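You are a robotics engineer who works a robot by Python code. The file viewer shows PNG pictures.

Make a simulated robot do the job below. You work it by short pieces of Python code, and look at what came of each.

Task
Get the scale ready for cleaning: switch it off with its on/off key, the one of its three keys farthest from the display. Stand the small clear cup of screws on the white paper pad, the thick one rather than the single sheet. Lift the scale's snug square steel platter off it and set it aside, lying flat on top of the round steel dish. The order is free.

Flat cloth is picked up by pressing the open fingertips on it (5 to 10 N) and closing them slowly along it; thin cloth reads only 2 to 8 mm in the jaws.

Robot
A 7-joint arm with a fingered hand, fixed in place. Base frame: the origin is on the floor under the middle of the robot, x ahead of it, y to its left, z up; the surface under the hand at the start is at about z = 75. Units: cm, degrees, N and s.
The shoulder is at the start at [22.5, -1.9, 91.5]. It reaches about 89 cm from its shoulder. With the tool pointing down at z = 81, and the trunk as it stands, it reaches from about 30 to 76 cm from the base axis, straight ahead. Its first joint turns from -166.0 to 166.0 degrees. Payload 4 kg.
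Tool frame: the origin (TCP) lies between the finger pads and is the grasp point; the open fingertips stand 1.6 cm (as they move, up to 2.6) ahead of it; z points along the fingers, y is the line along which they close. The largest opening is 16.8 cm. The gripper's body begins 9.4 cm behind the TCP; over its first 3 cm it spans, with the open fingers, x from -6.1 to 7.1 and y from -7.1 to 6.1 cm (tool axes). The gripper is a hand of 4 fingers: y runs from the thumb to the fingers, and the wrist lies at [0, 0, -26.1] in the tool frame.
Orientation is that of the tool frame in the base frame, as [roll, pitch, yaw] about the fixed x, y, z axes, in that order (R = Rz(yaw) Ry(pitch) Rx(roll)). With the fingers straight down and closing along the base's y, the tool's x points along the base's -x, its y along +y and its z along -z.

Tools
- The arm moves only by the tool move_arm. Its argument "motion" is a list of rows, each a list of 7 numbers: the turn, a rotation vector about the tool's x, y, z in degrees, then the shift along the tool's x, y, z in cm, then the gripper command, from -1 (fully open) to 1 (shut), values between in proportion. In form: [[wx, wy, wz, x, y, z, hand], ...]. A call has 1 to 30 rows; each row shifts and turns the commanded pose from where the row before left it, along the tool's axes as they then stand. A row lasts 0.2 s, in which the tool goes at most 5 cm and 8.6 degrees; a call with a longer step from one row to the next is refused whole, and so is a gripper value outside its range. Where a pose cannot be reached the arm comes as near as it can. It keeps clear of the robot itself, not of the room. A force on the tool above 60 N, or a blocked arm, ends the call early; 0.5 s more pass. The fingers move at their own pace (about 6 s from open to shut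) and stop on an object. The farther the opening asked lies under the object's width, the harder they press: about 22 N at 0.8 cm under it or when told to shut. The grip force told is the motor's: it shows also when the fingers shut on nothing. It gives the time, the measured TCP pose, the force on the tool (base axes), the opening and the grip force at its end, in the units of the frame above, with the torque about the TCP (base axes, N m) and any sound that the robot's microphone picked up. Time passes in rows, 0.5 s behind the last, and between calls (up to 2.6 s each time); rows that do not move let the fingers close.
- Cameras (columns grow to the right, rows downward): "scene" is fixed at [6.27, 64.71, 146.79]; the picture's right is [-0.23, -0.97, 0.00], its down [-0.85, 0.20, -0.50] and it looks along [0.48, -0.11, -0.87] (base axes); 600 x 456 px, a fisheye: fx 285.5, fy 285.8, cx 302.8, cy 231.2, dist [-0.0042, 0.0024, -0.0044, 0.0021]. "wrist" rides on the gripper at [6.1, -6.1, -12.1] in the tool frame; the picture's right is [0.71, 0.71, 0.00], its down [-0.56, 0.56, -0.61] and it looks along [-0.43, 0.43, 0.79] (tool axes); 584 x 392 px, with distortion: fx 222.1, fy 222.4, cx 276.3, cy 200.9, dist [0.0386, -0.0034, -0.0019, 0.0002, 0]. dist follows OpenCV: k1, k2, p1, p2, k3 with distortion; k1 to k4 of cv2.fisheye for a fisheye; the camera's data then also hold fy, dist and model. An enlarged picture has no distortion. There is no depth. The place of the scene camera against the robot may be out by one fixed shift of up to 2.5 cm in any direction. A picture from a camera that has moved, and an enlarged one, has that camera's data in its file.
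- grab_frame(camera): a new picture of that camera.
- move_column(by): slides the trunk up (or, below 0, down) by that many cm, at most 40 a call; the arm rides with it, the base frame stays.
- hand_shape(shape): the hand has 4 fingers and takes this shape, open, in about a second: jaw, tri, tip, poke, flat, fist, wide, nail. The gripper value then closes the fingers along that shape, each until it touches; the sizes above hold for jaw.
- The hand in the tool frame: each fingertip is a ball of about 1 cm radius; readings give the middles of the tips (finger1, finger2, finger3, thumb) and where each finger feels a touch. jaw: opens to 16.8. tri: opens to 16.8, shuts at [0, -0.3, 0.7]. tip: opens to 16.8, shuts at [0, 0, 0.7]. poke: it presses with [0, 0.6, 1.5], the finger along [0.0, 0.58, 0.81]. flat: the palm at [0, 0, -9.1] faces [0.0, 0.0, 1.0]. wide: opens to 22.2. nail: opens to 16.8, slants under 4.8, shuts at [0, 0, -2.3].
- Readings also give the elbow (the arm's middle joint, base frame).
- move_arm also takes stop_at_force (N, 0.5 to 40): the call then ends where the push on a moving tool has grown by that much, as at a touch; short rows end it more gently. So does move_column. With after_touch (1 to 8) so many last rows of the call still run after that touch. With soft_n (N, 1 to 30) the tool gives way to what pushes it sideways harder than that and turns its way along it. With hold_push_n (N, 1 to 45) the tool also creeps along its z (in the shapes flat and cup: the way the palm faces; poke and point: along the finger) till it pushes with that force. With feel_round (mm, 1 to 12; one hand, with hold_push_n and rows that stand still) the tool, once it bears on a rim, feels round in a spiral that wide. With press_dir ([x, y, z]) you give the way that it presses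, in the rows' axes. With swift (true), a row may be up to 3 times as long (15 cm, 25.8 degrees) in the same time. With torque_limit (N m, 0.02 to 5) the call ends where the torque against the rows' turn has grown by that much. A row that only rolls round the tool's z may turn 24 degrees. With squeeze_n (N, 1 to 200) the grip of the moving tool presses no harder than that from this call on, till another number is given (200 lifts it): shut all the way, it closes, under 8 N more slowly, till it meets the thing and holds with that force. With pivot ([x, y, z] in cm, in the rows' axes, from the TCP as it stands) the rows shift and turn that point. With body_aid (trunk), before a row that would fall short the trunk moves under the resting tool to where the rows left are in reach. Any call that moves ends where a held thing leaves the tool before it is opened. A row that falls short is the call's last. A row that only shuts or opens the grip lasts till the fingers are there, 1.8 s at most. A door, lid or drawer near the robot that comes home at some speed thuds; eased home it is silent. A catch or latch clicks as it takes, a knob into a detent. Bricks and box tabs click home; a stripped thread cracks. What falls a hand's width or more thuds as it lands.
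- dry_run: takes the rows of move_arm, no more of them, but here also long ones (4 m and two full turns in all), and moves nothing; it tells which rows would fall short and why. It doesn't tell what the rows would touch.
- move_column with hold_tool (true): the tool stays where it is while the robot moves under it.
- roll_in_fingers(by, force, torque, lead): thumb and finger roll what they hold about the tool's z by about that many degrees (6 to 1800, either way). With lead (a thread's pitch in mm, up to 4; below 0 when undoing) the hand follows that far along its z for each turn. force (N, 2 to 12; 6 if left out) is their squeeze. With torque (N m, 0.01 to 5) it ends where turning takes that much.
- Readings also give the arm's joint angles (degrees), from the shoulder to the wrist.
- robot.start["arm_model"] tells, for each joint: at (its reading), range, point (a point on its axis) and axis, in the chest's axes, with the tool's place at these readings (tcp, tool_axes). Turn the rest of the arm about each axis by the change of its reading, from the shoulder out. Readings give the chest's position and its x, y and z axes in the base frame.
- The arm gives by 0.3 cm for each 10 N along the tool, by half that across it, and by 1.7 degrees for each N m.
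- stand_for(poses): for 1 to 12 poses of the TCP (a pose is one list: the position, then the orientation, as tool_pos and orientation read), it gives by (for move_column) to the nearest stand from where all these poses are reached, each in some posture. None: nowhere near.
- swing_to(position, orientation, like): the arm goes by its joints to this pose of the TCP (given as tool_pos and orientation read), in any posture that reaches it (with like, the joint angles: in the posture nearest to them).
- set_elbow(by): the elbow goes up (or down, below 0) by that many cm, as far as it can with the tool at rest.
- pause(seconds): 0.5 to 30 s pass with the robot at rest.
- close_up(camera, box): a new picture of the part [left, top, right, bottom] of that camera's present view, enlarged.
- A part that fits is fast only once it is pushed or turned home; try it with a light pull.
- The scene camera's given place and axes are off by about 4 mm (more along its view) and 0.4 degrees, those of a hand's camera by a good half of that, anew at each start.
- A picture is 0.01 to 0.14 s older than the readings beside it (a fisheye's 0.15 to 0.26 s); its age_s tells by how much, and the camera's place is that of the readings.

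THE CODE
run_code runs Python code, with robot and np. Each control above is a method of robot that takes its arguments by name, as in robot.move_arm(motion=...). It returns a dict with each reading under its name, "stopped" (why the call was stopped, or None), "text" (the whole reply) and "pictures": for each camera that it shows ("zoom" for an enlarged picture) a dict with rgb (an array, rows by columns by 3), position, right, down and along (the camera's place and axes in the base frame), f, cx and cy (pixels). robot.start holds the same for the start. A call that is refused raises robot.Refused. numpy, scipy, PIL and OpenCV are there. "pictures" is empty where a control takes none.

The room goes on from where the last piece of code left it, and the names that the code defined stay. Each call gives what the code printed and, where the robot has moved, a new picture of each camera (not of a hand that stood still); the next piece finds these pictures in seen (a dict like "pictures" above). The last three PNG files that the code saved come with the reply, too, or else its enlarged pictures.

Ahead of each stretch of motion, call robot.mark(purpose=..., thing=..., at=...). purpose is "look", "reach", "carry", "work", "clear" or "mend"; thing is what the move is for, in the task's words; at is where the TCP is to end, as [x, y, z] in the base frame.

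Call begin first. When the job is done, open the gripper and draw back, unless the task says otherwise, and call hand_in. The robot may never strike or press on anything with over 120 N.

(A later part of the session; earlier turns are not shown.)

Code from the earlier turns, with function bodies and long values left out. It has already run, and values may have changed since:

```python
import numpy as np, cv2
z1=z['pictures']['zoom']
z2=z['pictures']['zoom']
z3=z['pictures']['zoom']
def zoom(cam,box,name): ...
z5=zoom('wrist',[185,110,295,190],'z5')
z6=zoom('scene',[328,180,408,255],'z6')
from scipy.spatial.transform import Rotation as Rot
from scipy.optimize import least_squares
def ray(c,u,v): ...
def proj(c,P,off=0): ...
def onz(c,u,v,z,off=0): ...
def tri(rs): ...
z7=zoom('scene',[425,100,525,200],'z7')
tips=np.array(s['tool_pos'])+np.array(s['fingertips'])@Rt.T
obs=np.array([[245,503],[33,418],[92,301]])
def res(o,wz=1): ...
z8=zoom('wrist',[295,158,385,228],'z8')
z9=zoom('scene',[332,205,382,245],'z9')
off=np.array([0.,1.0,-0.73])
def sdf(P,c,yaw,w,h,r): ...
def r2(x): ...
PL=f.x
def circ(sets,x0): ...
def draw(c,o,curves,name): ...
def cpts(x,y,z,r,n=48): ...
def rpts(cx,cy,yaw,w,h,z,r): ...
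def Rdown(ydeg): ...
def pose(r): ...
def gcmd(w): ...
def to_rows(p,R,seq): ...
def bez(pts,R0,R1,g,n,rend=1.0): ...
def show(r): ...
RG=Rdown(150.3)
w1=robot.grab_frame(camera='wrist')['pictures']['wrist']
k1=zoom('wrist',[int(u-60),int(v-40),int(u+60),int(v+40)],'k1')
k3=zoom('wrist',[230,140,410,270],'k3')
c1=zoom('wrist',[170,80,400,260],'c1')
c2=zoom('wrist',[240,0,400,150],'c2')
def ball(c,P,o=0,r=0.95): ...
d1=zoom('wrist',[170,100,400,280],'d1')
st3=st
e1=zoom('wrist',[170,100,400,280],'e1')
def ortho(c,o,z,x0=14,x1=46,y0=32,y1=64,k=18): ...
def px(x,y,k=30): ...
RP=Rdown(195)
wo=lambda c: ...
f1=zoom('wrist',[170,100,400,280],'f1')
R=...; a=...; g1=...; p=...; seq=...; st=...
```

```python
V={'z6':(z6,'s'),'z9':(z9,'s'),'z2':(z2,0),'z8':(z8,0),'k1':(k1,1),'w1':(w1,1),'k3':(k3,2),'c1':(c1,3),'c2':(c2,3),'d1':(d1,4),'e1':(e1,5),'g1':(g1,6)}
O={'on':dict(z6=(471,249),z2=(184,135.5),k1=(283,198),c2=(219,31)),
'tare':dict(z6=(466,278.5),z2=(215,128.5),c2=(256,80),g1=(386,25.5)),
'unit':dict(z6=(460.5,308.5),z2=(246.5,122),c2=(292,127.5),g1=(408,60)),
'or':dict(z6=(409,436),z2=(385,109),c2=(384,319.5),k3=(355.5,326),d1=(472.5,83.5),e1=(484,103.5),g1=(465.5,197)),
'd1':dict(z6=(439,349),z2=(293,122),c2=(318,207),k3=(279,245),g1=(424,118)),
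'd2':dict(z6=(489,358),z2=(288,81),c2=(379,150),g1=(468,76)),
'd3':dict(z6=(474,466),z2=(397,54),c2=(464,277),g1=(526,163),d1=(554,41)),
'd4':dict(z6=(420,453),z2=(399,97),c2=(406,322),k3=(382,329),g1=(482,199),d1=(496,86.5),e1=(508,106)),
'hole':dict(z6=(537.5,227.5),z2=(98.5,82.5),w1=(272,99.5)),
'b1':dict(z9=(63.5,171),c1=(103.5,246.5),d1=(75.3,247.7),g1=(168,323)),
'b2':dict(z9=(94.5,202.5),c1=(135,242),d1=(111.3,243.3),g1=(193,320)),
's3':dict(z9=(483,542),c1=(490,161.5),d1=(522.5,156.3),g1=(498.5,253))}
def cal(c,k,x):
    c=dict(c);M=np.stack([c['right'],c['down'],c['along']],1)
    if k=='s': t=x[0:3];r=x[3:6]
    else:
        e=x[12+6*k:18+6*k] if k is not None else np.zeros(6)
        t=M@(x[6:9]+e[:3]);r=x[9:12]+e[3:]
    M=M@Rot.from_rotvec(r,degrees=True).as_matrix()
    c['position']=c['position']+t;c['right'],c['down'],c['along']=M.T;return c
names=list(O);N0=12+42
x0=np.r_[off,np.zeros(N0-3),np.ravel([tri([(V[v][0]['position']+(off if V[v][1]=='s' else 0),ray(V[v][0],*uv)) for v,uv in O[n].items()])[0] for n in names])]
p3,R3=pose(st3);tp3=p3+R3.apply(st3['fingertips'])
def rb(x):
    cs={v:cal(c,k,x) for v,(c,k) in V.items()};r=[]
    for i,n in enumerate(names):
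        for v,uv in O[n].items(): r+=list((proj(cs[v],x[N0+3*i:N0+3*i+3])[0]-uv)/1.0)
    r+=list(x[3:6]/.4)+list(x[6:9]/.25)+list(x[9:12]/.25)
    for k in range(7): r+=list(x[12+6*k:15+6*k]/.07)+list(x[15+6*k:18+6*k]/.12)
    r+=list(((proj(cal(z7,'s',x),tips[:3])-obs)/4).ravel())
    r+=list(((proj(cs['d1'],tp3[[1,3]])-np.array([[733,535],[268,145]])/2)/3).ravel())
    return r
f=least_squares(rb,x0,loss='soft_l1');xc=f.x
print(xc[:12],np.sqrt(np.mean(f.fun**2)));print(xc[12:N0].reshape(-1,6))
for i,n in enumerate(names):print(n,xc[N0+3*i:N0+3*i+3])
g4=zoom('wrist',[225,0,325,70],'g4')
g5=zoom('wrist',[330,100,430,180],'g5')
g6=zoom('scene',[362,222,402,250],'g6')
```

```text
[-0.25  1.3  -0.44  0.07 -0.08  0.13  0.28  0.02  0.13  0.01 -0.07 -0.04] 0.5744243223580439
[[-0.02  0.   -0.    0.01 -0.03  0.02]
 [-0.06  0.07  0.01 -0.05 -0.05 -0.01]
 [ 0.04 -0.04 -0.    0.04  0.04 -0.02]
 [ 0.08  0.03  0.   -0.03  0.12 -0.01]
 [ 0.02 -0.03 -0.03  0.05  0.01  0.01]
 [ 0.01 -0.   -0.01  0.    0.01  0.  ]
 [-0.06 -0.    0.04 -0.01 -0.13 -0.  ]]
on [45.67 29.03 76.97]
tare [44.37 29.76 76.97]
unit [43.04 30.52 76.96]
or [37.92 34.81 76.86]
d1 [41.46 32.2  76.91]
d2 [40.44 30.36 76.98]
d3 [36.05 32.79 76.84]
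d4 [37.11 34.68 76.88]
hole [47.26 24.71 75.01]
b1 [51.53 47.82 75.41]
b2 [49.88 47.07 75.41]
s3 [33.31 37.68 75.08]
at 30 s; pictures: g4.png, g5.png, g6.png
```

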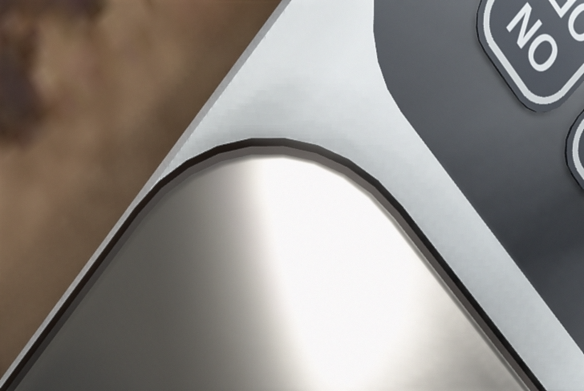

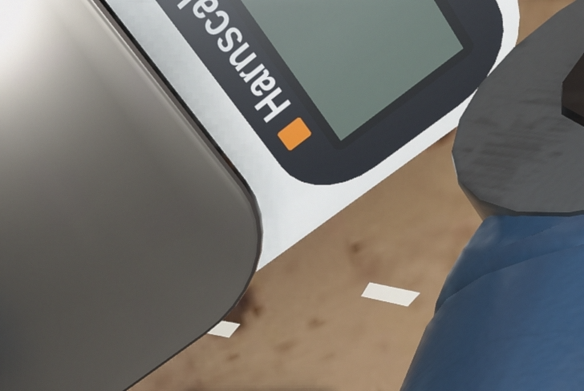

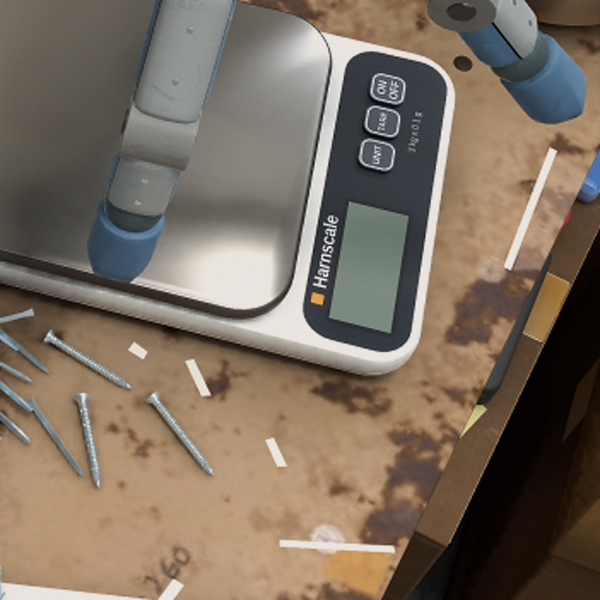

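```python
Z9=cal(z9,'s',xc);Z8=cal(z8,0,xc);G1=cal(g1,6,xc);G4=cal(g4,6,xc);G5=cal(g5,6,xc);Z6=cal(z6,'s',xc);Z2=cal(z2,0,xc);K1=cal(k1,1,xc)
sets=[(Z9,[(260,46),(380,73),(500,102),(190,80),(160,185),(135,280),(537,160),(518,260),(170,329),(300,363),(440,398)]),
(Z8,[(160,366),(300,340),(440,313),(469,60),(471,170),(472,270),(110,92),(260,56),(410,23)]),
(G1,[(109,230),(147,277),(240,345),(282,363),(350,324),(430,268),(453,232),(120,256)]),
(G5,[(125,390),(207,333),(245,290),(262,235)])]
def r2(x):
    P=np.array([onz(c,*p,x[5]) for c,pp in sets for p in pp]);return sdf(P,x[:2],x[2],x[3],x[4],x[6])
f=least_squares(r2,PL);PL2=f.x;print(PL2,np.degrees(PL2[2]),f.fun)
U=np.array([np.cos(PL2[2]),np.sin(PL2[2]),0]);W=np.array([-U[1],U[0],0]);PC=np.array([PL2[0],PL2[1],0])
def loc(P):return np.array([(P-PC)@U,(P-PC)@W,P[2]])
for nm,c,uv in [('g4 body sil',G4,(290,0)),('g4 body top',G4,(280,0)),('g4 sil2',G4,(60,297)),('g4 skirt low',G4,(66,301)),('g4 skirt top',G4,(72,305)),('g4 front skirt low',G4,(470,289)),('g4 front skirt top',G4,(463,294)),('g5 body sil',G5,(350,206)),('z9 skirt top',Z9,(300,363)),('z9 skirt low',Z9,(298,373)),('z9 body sil',Z9,(292,396)),('z8 skirt low',Z8,(258,46)),('z8 skirt top',Z8,(260,56)),('z6 far body sil',Z6,(460,211)),('z2 left body sil',Z2,(150,180)),('z2 right body sil',Z2,(427,100))]:
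    print(nm,[loc(onz(c,*uv,z)) for z in (76,76.5,76.9,77.3,77.7)])
for n in ('on','tare','unit'):print(n,loc(xc[N0+3*names.index(n):][:3]))
Z1=cal(z1,'s',xc);Z5=cal(z5,0,xc)
dish=circ([(Z1,0,[(432,148),(531,222),(455,279),(357,200),(380,162),(500,172),(510,263),(385,254)]),(Z5,0,[(250,43),(105,175),(300,351),(441,215),(150,78),(160,300),(400,315),(380,92)])],[55,19,80,6])
draw(Z1,0,[cpts(*dish)],'a');draw(Z5,0,[cpts(*dish)],'b');draw(cal(w1,1,xc),0,[cpts(*dish)],'c')
```

```text
[46.03 39.03 -0.52 13.33 13.16 77.64  2.03] -29.885061012628594 [-0.03  0.03  0.    0.01  0.01 -0.03 -0.02 -0.03 -0.02 -0.01 -0.02 -0.07
 -0.14  0.03  0.01  0.04  0.04 -0.03  0.02  0.    0.02  0.04  0.16 -0.05
 -0.09 -0.05  0.02  0.04  0.03  0.05  0.02  0.04]
g4 body sil [array([ 6.82, -7.  , 76.  ]), array([ 6.8 , -6.99, 76.5 ]), array([ 6.78, -6.98, 76.9 ]), array([ 6.76, -6.96, 77.3 ]), array([ 6.74, -6.95, 77.7 ])]
g4 body top [array([ 6.9 , -6.93, 76.  ]), array([ 6.88, -6.91, 76.5 ]), array([ 6.85, -6.9 , 76.9 ]), array([ 6.83, -6.89, 77.3 ]), array([ 6.81, -6.88, 77.7 ])]
g4 sil2 [array([ 6.89, -3.  , 76.  ]), array([ 6.86, -3.08, 76.5 ]), array([ 6.84, -3.15, 76.9 ]), array([ 6.82, -3.22, 77.3 ]), array([ 6.8 , -3.29, 77.7 ])]
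g4 skirt low [array([ 6.81, -3.02, 76.  ]), array([ 6.79, -3.1 , 76.5 ]), array([ 6.77, -3.17, 76.9 ]), array([ 6.75, -3.24, 77.3 ]), array([ 6.73, -3.31, 77.7 ])]
g4 skirt top [array([ 6.73, -3.04, 76.  ]), array([ 6.71, -3.12, 76.5 ]), array([ 6.69, -3.19, 76.9 ]), array([ 6.67, -3.26, 77.3 ]), array([ 6.66, -3.33, 77.7 ])]
g4 front skirt low [array([ 3.34, -6.66, 76.  ]), array([ 3.41, -6.65, 76.5 ]), array([ 3.46, -6.65, 76.9 ]), array([ 3.51, -6.64, 77.3 ]), array([ 3.56, -6.64, 77.7 ])]
g4 front skirt top [array([ 3.36, -6.57, 76.  ]), array([ 3.43, -6.56, 76.5 ]), array([ 3.48, -6.56, 76.9 ]), array([ 3.53, -6.56, 77.3 ]), array([ 3.58, -6.55, 77.7 ])]
g5 body sil [array([-7.39, -7.78, 76.  ]), array([-7.05, -7.74, 76.5 ]), array([-6.78, -7.71, 76.9 ]), array([-6.51, -7.69, 77.3 ]), array([-6.23, -7.66, 77.7 ])]
z9 skirt top [array([-5.67,  0.08, 76.  ]), array([-5.97,  0.1 , 76.5 ]), array([-6.21,  0.12, 76.9 ]), array([-6.45,  0.14, 77.3 ]), array([-6.69,  0.16, 77.7 ])]
z9 skirt low [array([-6.09,  0.07, 76.  ]), array([-6.39,  0.09, 76.5 ]), array([-6.63,  0.11, 76.9 ]), array([-6.87,  0.13, 77.3 ]), array([-7.11,  0.15, 77.7 ])]
z9 body sil [array([-7.08,  0.09, 76.  ]), array([-7.38,  0.11, 76.5 ]), array([-7.61,  0.13, 76.9 ]), array([-7.84,  0.15, 77.3 ]), array([-8.08,  0.17, 77.7 ])]
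z8 skirt low [array([-0.27, -5.99, 76.  ]), array([-0.2, -6.3, 76.5]), array([-0.15, -6.54, 76.9 ]), array([-0.09, -6.79, 77.3 ]), array([-0.04, -7.03, 77.7 ])]
z8 skirt top [array([-0.29, -5.59, 76.  ]), array([-0.22, -5.9 , 76.5 ]), array([-0.17, -6.15, 76.9 ]), array([-0.12, -6.39, 77.3 ]), array([-0.06, -6.64, 77.7 ])]
z6 far body sil [array([ 7.31, -8.3 , 76.  ]), array([ 6.92, -8.22, 76.5 ]), array([ 6.6 , -8.15, 76.9 ]), array([ 6.29, -8.09, 77.3 ]), array([ 5.97, -8.02, 77.7 ])]
z2 left body sil [array([ 6.86, -6.26, 76.  ]), array([ 6.83, -6.56, 76.5 ]), array([ 6.81, -6.8 , 76.9 ]), array([ 6.79, -7.04, 77.3 ]), array([ 6.76, -7.28, 77.7 ])]
z2 right body sil [array([-7.12, -7.18, 76.  ]), array([-6.96, -7.47, 76.5 ]), array([-6.83, -7.7 , 76.9 ]), array([-6.71, -7.93, 77.3 ]), array([-6.58, -8.16, 77.7 ])]
on [ 4.68 -8.85 76.97]
tare [ 3.19 -8.87 76.97]
unit [ 1.65 -8.86 76.96]
[52.62 18.8  78.43  5.79] 0.15678768656686337
at 30 s; pictures: a.png, b.png, c.png
```

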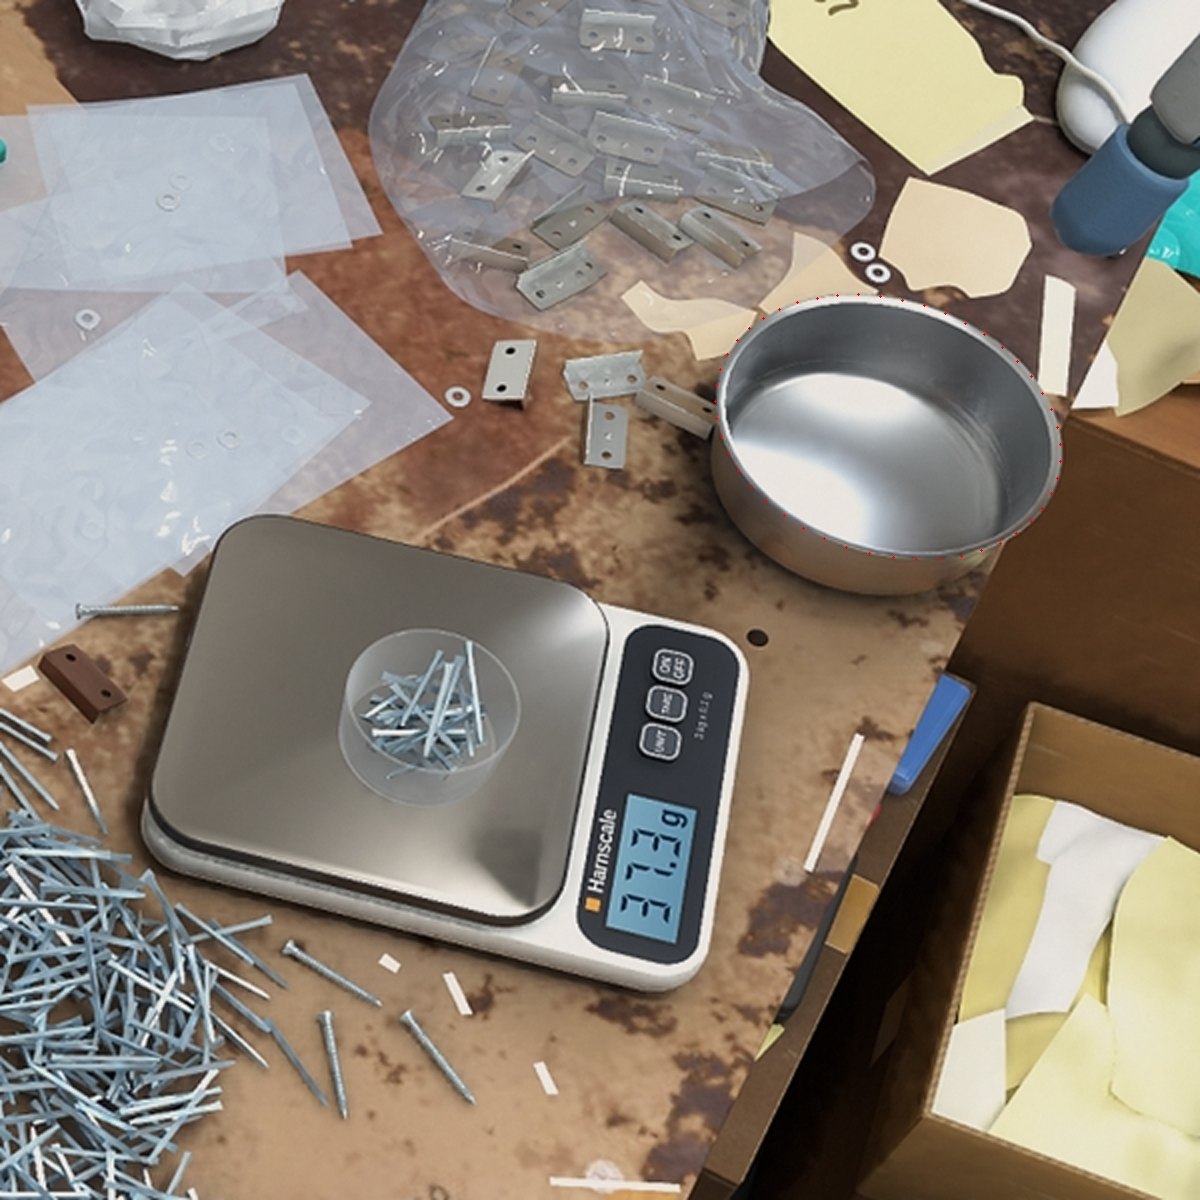

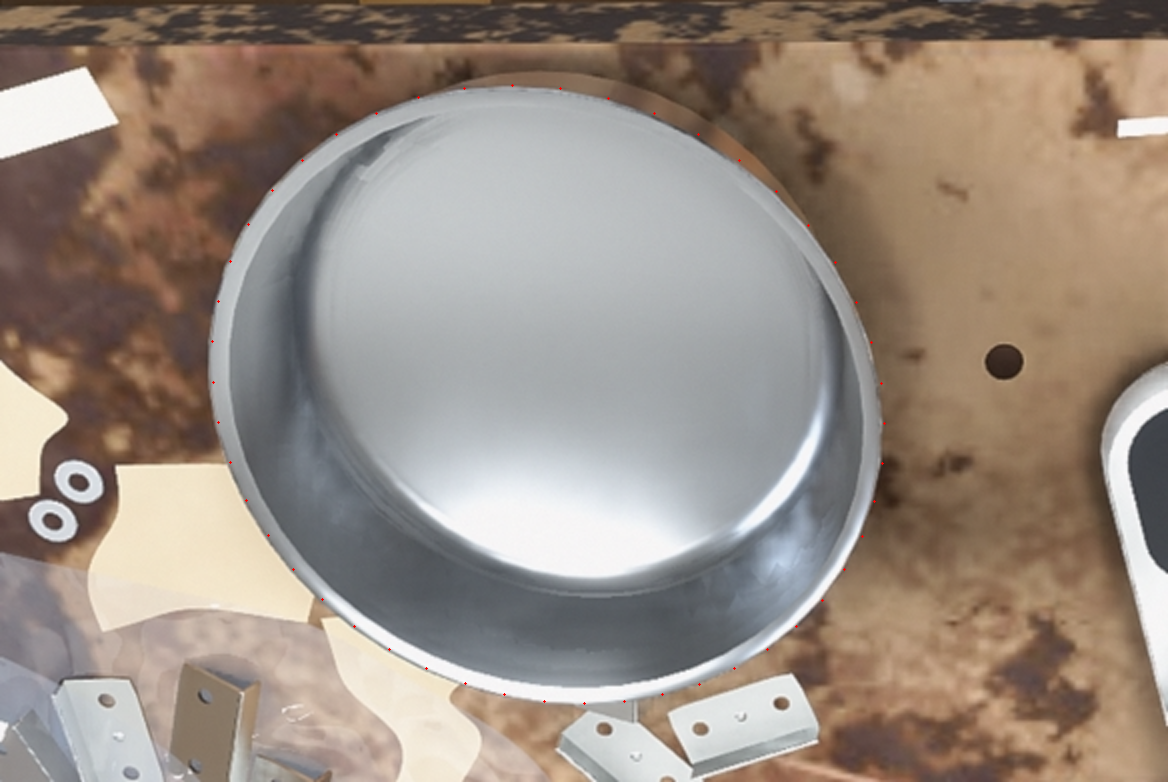

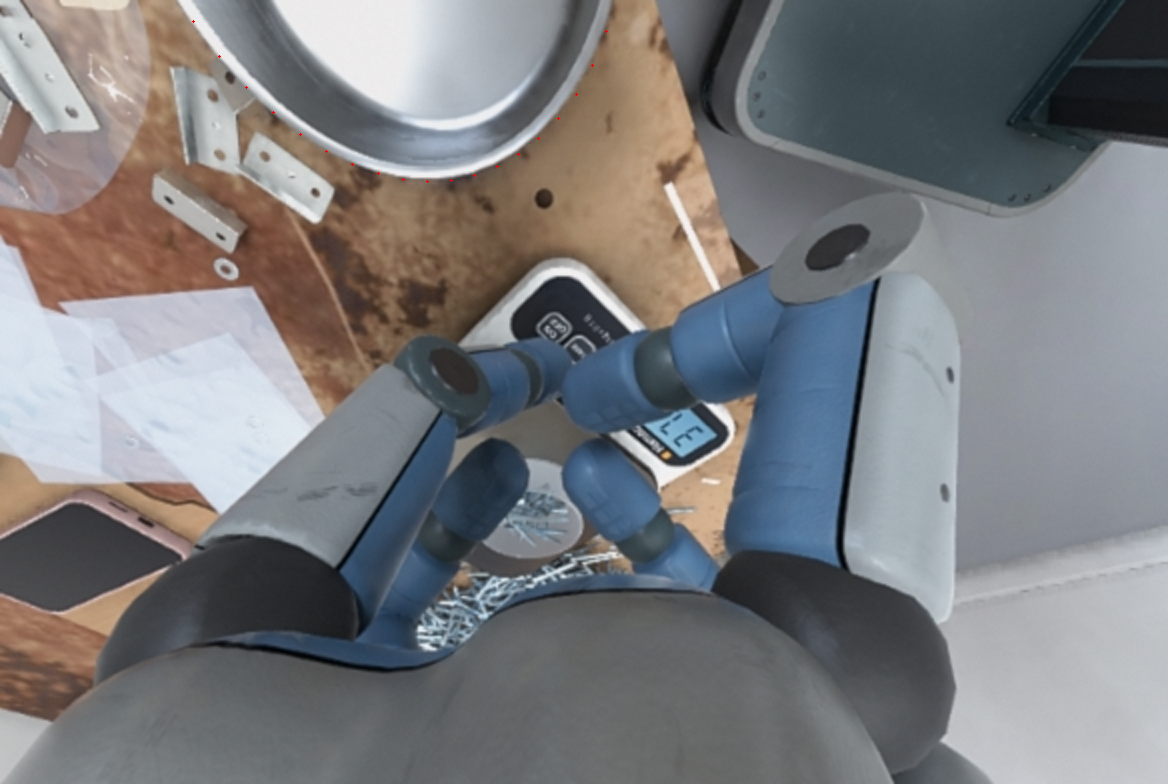

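```python
RG=Rdown(150.1)
tgt=np.array([46.03,39.02,78.1])
robot.mark(purpose='reach',thing="the scale's square steel platter",at=list(map(float,tgt)))
p,R=pose(st)
# rows start from the last commanded pose
p=np.array([46.0,38.85,83.5]);R=Rdown(150.3)
ft=np.array(robot.dry_run(motion=[[0,0,0,0,0,0,gcmd(15.2)]])['fingertips at the last pose, as now bent (base frame)'])
print(ft, p+R.apply(st['fingertips']))
st=robot.move_arm(motion=to_rows(p,R,bez([p,tgt+[0,0,3],tgt],R,RG,gcmd(14.8),10)),stop_at_force=5);show(st)
p,R=pose(st);print([loc(P) for P in p+R.apply(st['fingertips'])])
i1=zoom('wrist',[90,20,400,290],'i1')
i2=zoom('scene',[328,190,408,255],'i2')
draw(cal(i1,None,xc),0,[rpts(*PL2)],'a')
```

```text
[[39.9 28.  84.7]
 [38.6 43.1 82.8]
 [52.2 49.5 84.9]
 [53.5 34.5 83. ]] [[39.84 28.08 84.74]
 [38.56 43.14 82.81]
 [52.12 49.68 84.71]
 [53.43 34.68 82.87]]
clock: 32.9
tool_pos: [46.26, 38.99, 78.05]
orientation: [-179.6, 0.1, -119.7]
ft_force: [0.7, 0.1, -0.2]
wrist_torque: [-0.04, -0.02, -0.01]
gripper_width: 14.81
finger_force: 0.1
shape: tip
fingertips: [[12.39, 0.0, -1.37], [0.0, 8.31, 0.64], [-12.44, 0.05, -1.21], [-0.05, -8.24, 0.73]]
joint angles: [-10.0, -46.9, 35.7, 91.6, 0.5, 52.5, -93.7]
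elbow: [32.42, 18.0, 118.82]
joints allow a turn about the tool's z of: [280.0, -80.0]
trunk travel left (down, up): [-47.9, 11.1]
chest position: [0.06, -0.04, 99.52]
chest axes: [[1.0, 0.0, -0.0001], [0.0, 1.0, -0.0002], [0.0001, 0.0002, 1.0]]
[array([  0.25, -12.31,  79.4 ]), array([-8.08,  0.06, 77.35]), array([ 0.13, 12.52, 79.28]), array([ 8.47,  0.16, 77.38])]
at 33 s; pictures: scene, wrist, i1.png, i2.png, a.png
```

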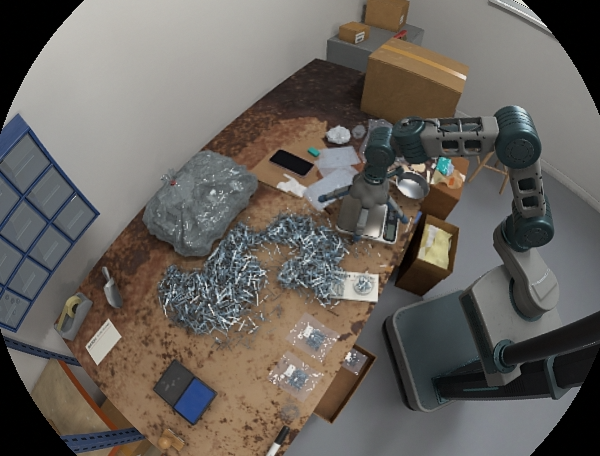

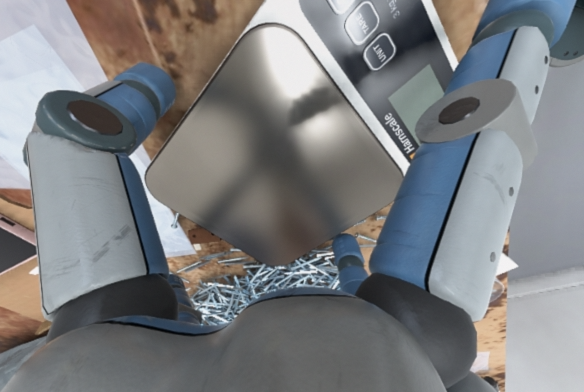

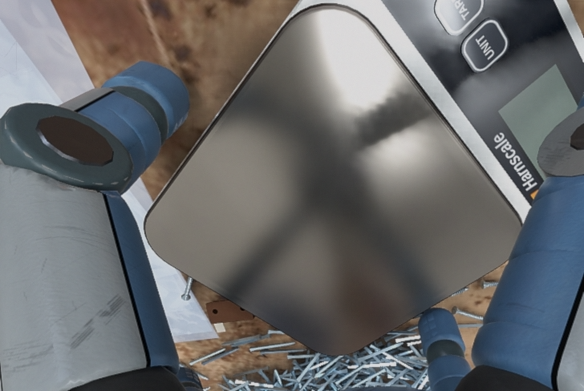

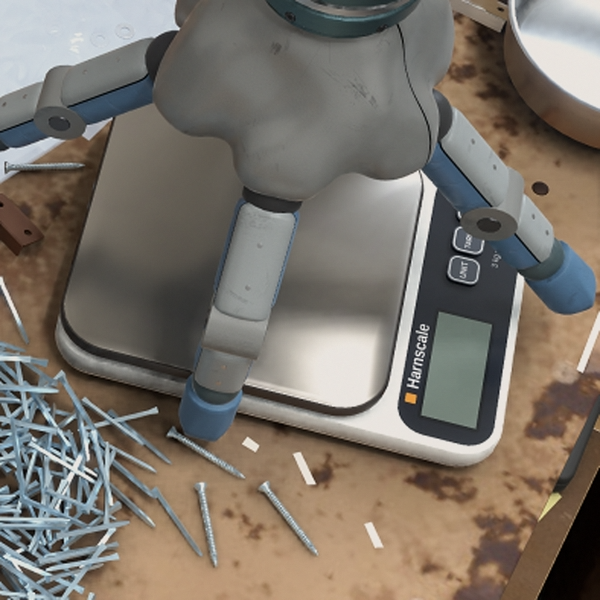

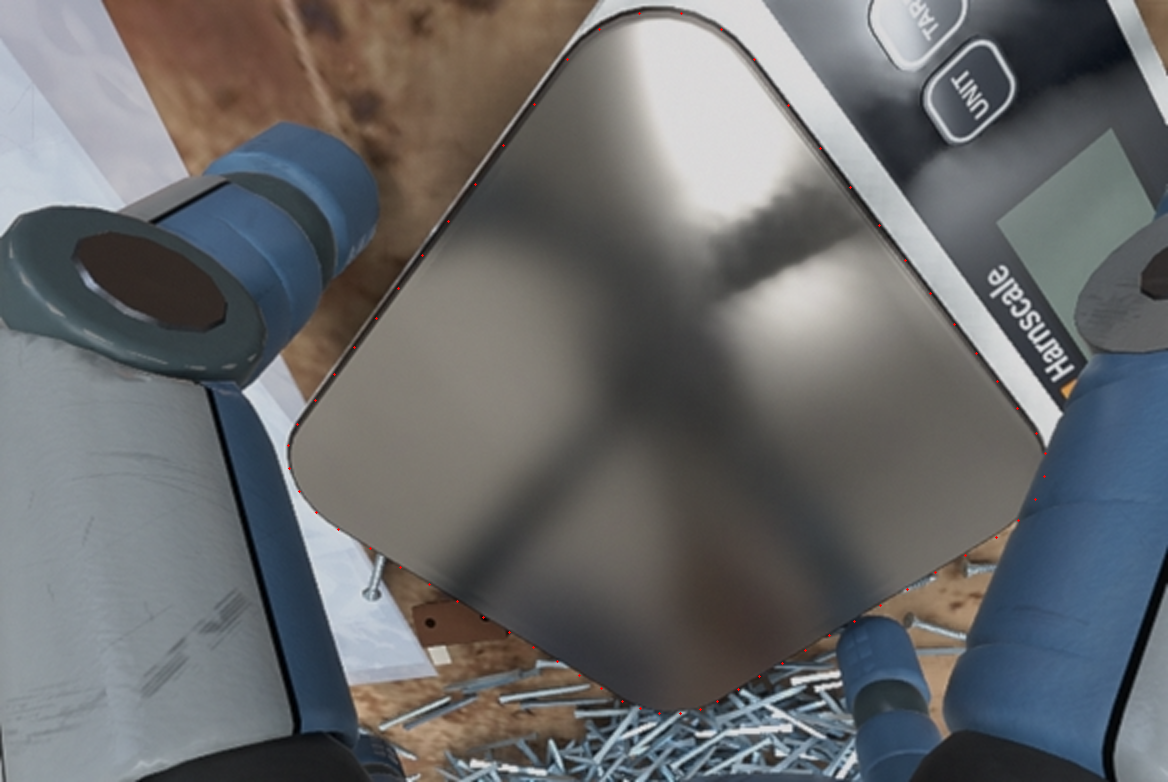

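```python
robot.mark(purpose='reach',thing="the scale's square steel platter",at=[46.05,39.02,78.1])
st=robot.move_arm(motion=[[0,0,0,0.05,0.15,0,gcmd(14.2)],[0,0,0,0,0,0,1],[0,0,0,0,0,0,1],[0,0,0,0,0,0,1]],squeeze_n=16);show(st)
p,R=pose(st);print([loc(P) for P in p+R.apply(st['fingertips'])]);st_grip=st
i1=zoom('wrist',[90,20,400,290],'i1')
i2=zoom('scene',[328,190,408,255],'i2')
```

```text
clock: 35.0
tool_pos: [45.99, 39.09, 78.03]
orientation: [-179.6, 0.2, -119.7]
ft_force: [-0.1, 0.5, -0.5]
mean force: [0.15, -0.08, 0.1]
wrist_torque: [0.02, -0.03, -0.03]
gripper_width: 12.78
finger_force: 16.2
shape: tip
fingertips: [[10.54, 0.03, 0.22], [0.0, 7.36, 0.75], [-10.33, 0.06, 0.31], [-0.01, -7.34, 0.54]]
touch: [-, [-0.02, 6.78, 0.56], -, [0.01, -6.68, 0.57]]
joint angles: [-10.0, -47.0, 35.6, 91.9, 0.4, 52.3, -93.5]
elbow: [32.19, 18.29, 118.47]
joints allow a turn about the tool's z of: [280.0, -80.0]
trunk travel left (down, up): [-47.9, 11.1]
chest position: [0.06, -0.04, 99.52]
chest axes: [[1.0, 0.0, -0.0001], [0.0, 1.0, -0.0002], [0.0001, 0.0002, 1.0]]
[array([ -0.05, -10.5 ,  77.77]), array([-7.41,  0.01, 77.23]), array([-0.15, 10.37, 77.76]), array([ 7.28,  0.07, 77.54])]
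at 35 s; pictures: scene, wrist, i1.png, i2.png
```

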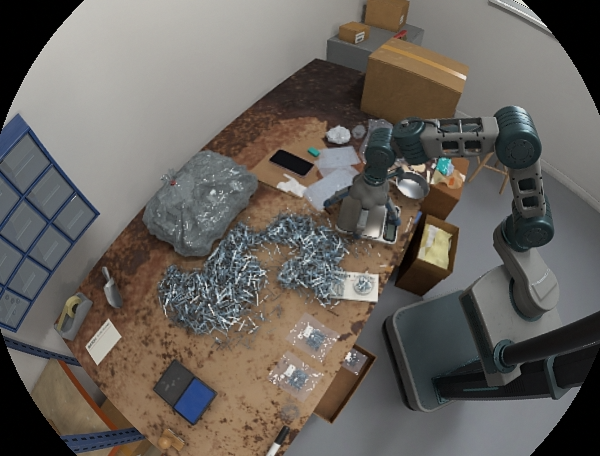

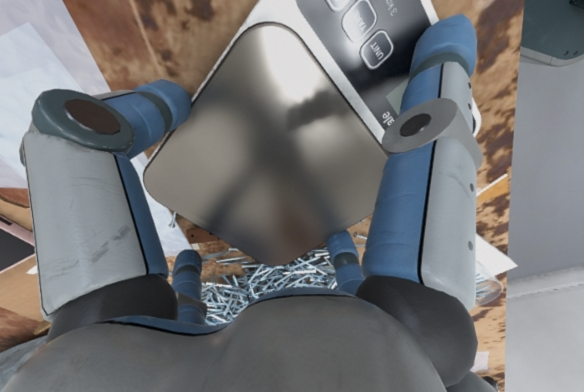

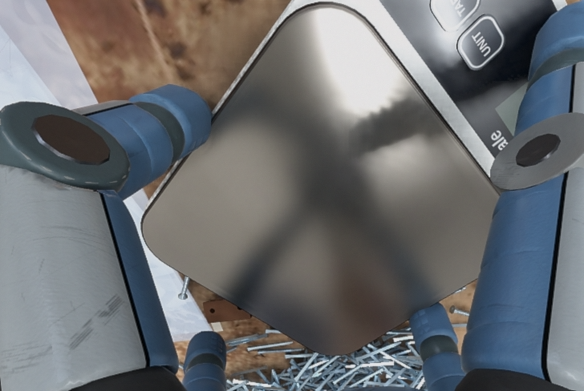

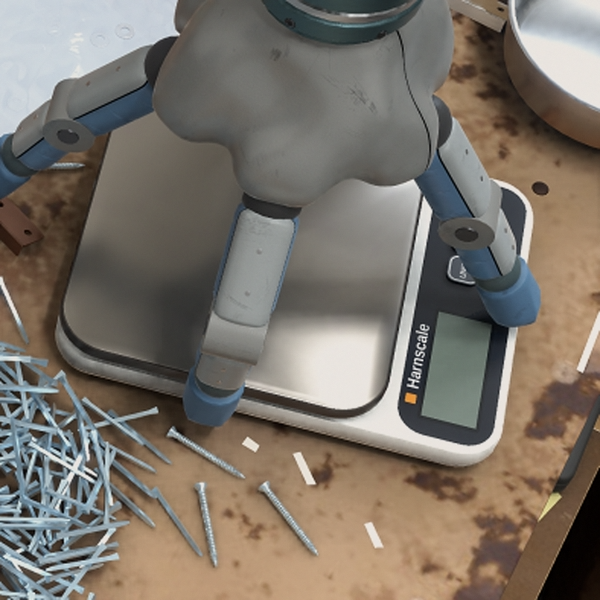

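```python
robot.mark(purpose='work',thing="the scale's square steel platter",at=[46.0,39.08,80.0])
rows=[[0,0,0,0,0,-h,1] for h in (0.1,0.15,0.15,0.2,0.2,0.25,0.3,0.3,0.3)]
st=robot.move_arm(motion=rows,stop_at_force=20);show(st)
i1=zoom('wrist',[90,20,400,290],'i1')
i2=zoom('scene',[328,190,408,255],'i2')
```

```text
clock: 37.2
tool_pos: [46.04, 38.93, 80.02]
orientation: [-179.6, 0.2, -119.7]
ft_force: [-0.3, -0.1, 0.1]
wrist_torque: [0.01, 0.01, 0.03]
gripper_width: 12.84
finger_force: 15.7
shape: tip
fingertips: [[10.95, 0.07, -0.13], [0.0, 7.36, 0.75], [-9.73, 0.0, 0.47], [0.02, -7.34, 0.63]]
touch: [-, [0.04, 6.8, 0.58], -, [-0.02, -6.64, 0.57]]
joint angles: [-10.2, -46.8, 33.3, 91.3, 0.5, 55.2, -93.6]
elbow: [32.1, 17.24, 119.36]
joints allow a turn about the tool's z of: [280.0, -80.0]
trunk travel left (down, up): [-47.9, 11.1]
chest position: [0.06, -0.04, 99.52]
chest axes: [[1.0, 0.0, -0.0001], [0.0, 1.0, -0.0002], [0.0001, 0.0002, 1.0]]
at 37 s; pictures: scene, wrist, i1.png, i2.png
```

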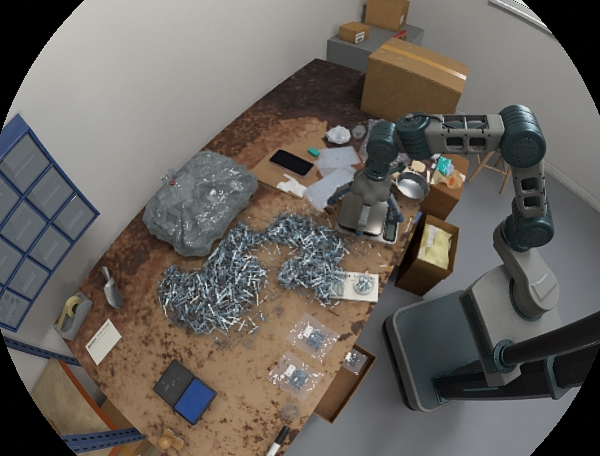

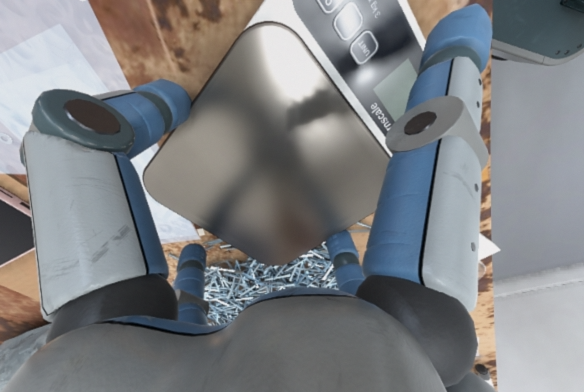

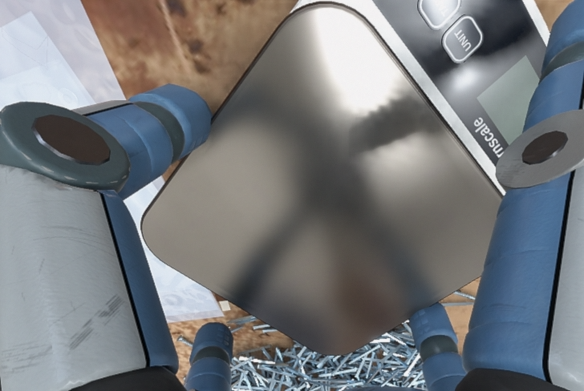

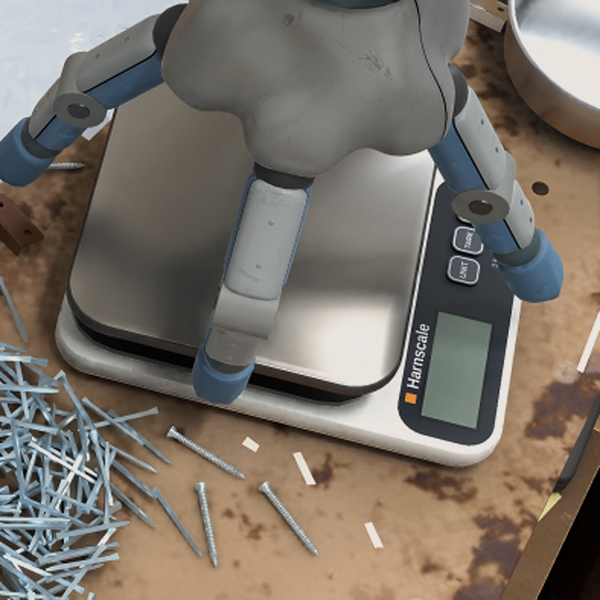

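```python
tgt=np.array([52.6,18.78,80.8])
robot.mark(purpose='carry',thing="the scale's square steel platter",at=[52.6,18.78,79.0])
p,R=pose(st)
seq=bez([p,p+[0,0,4.5],tgt+[0,0,4],tgt],R,R,1,20)
st=robot.move_arm(motion=to_rows(p,R,seq));show(st)
i1=zoom('wrist',[90,20,400,290],'i1')
j2=zoom('scene',[375,140,455,220],'j2')
p,R=pose(st);pg,Rg=pose(st_grip)
plat=Rg.inv().apply(rpts(*PL2)-pg);pc_t=Rg.inv().apply(np.array([PL2[0],PL2[1],PL2[5]])-pg)
print('platter centre',p+R.apply(pc_t),dish)
draw(cal(j2,'s',xc),0,[p+R.apply(plat),cpts(*dish)],'a');draw(cal(i1,None,xc),0,[p+R.apply(plat)],'b')
```

```text
clock: 41.5
tool_pos: [52.37, 18.61, 80.73]
orientation: [-179.7, 0.1, -120.2]
ft_force: [-0.3, -0.3, -0.5]
wrist_torque: [-0.01, 0.03, -0.03]
gripper_width: 12.84
finger_force: 16.1
shape: tip
fingertips: [[10.95, 0.07, -0.13], [0.0, 7.36, 0.75], [-9.73, 0.0, 0.47], [0.02, -7.34, 0.63]]
touch: [-, [0.0, 6.8, 0.58], -, [0.05, -6.65, 0.64]]
joint angles: [10.9, -47.1, 21.3, 109.0, 0.3, 49.4, -113.7]
elbow: [32.8, 4.49, 122.67]
joints allow a turn about the tool's z of: [300.0, -60.0]
trunk travel left (down, up): [-47.9, 11.1]
chest position: [0.07, -0.05, 99.52]
chest axes: [[1.0, 0.0, -0.0002], [0.0, 1.0, -0.0001], [0.0002, 0.0001, 1.0]]
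platter centre [52.4  18.55 80.34] [52.62 18.8  78.43  5.79]
at 42 s; pictures: scene, wrist, j2.png, a.png, b.png
```

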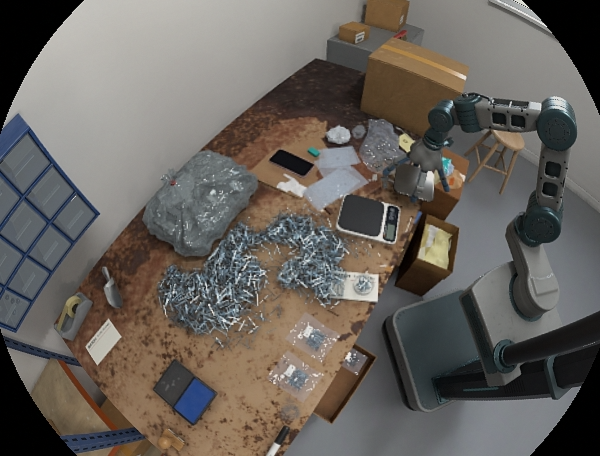

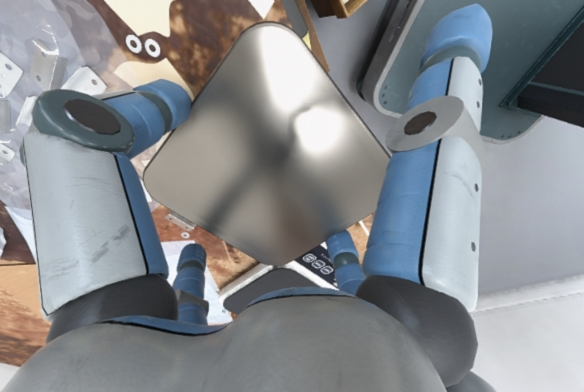

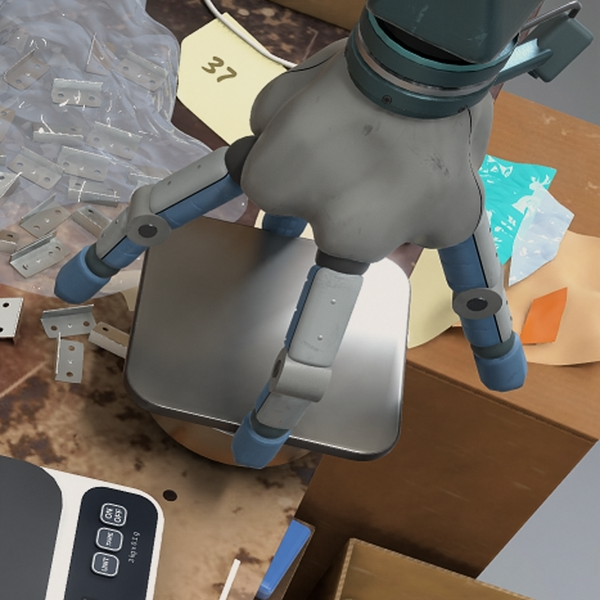

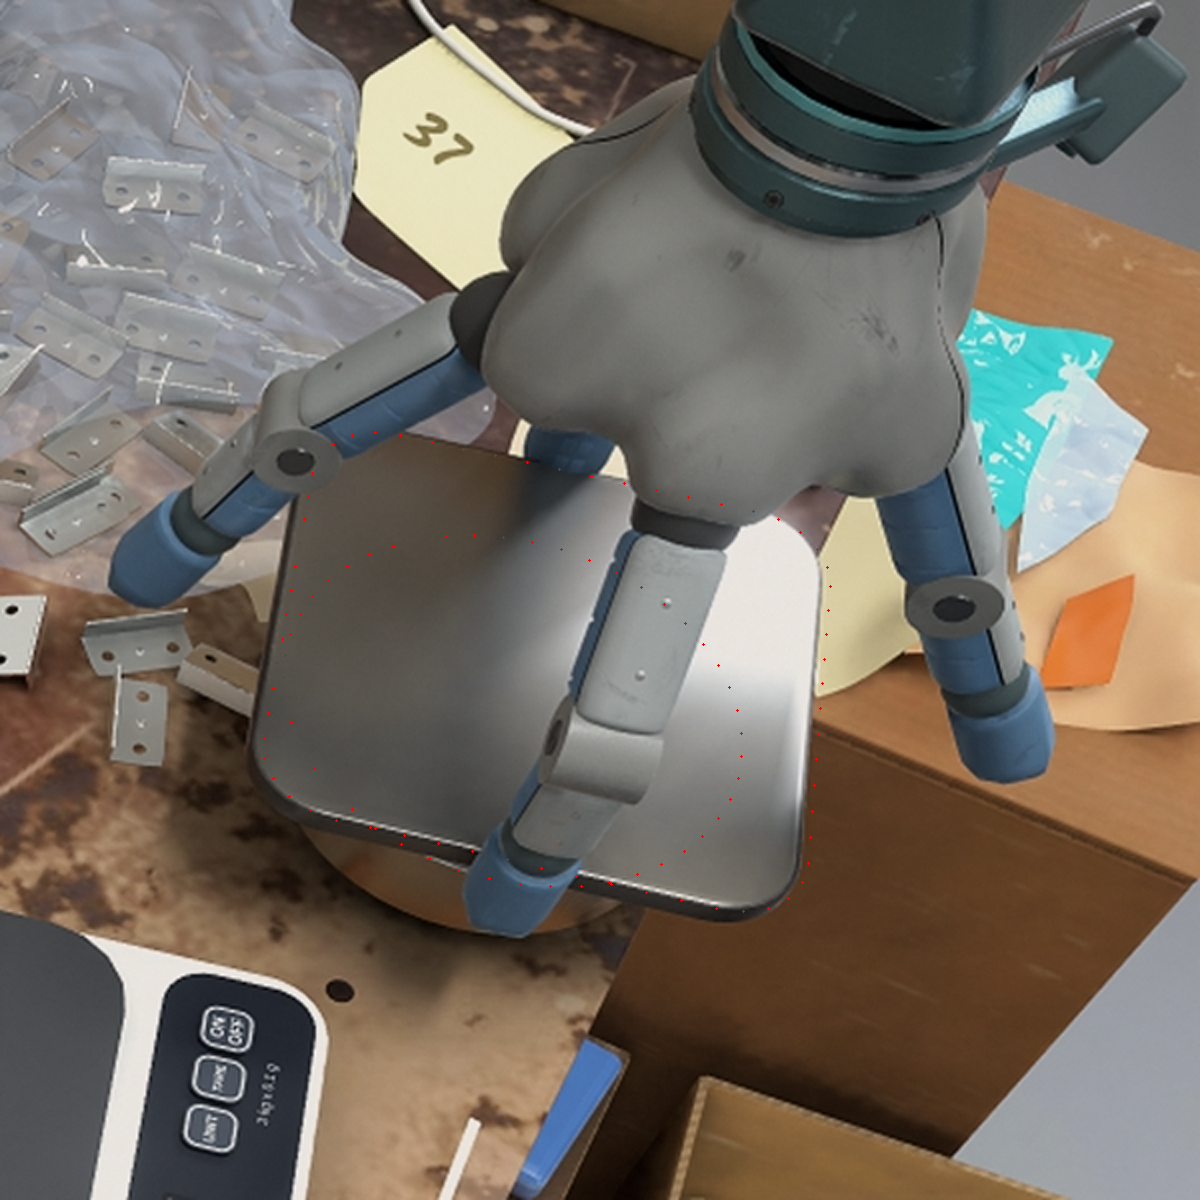

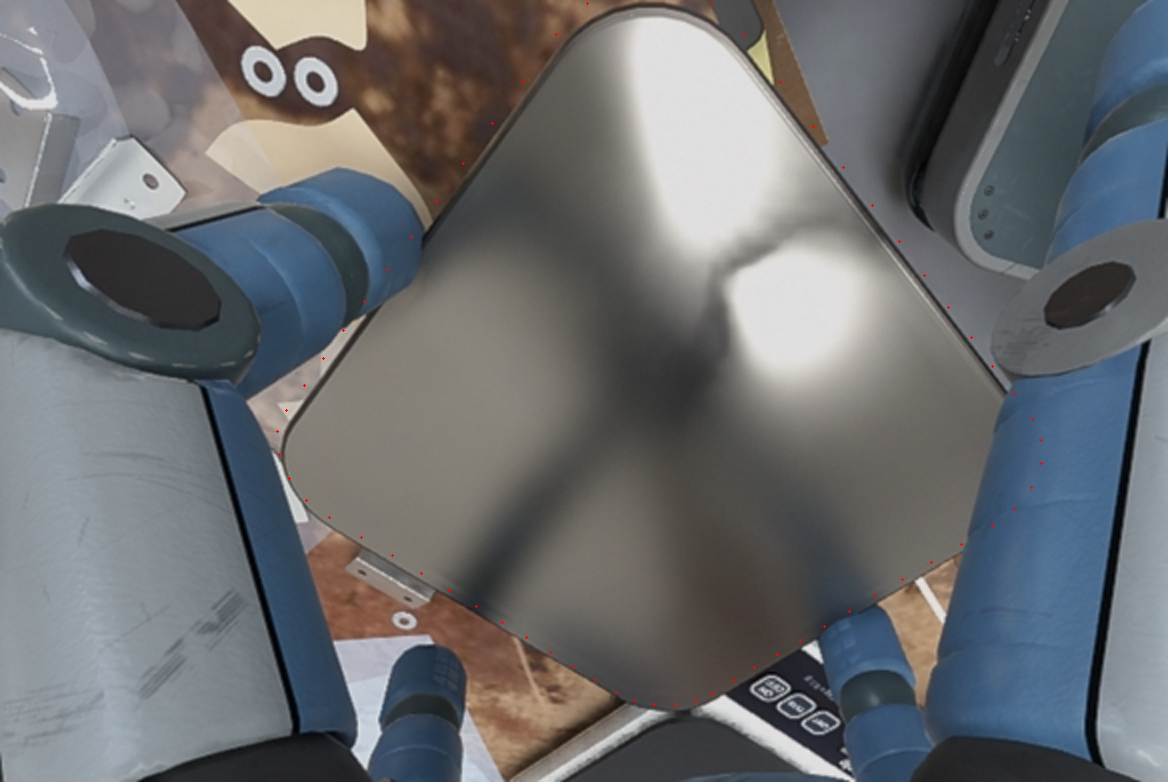

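```python
robot.mark(purpose='carry',thing="the scale's square steel platter",at=[52.57,18.7,79.0])
p,R=pose(st)
a=np.array([52.55,18.69,79.8])
seq=bez([p,a+[0,0,.4],a],R,R,1,4)+[(a-[0,0,0.14*i],R,1) for i in range(1,11)]
st=robot.move_arm(motion=to_rows(p,R,seq),stop_at_force=3);show(st)
i1=zoom('wrist',[90,20,400,290],'i1')
j2=zoom('scene',[375,140,455,220],'j2')
p,R=pose(st);print('platter centre',p+R.apply(pc_t),dish)
draw(cal(j2,'s',xc),0,[p+R.apply(plat),cpts(*dish)],'a')
```

```text
clock: 44.4
tool_pos: [52.54, 18.97, 79.09]
orientation: [-179.6, 0.2, -120.2]
ft_force: [-0.1, -0.6, 0.5]
wrist_torque: [0.01, 0.02, 0.02]
gripper_width: 12.82
finger_force: 15.7
shape: tip
fingertips: [[10.95, 0.07, -0.13], [0.0, 7.36, 0.75], [-9.73, 0.0, 0.47], [0.02, -7.34, 0.63]]
touch: [-, [0.02, 6.79, 0.64], -, [0.04, -6.7, 0.56]]
joint angles: [10.7, -46.9, 23.8, 109.1, 0.2, 46.9, -113.7]
elbow: [33.43, 5.14, 121.97]
joints allow a turn about the tool's z of: [300.0, -60.0]
trunk travel left (down, up): [-47.9, 11.1]
chest position: [0.05, -0.05, 99.52]
chest axes: [[1.0, 0.0, 0.0], [0.0, 1.0, -0.0001], [0.0, 0.0001, 1.0]]
stopped in row 12: the force on the tool changed by as much as was asked; the commanded pose now lies on the row's line, as far along as the tool got
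platter centre [52.57 18.91 78.7 ] [52.62 18.8  78.43  5.79]
at 44 s; pictures: scene, wrist, i1.png, j2.png, a.png
```

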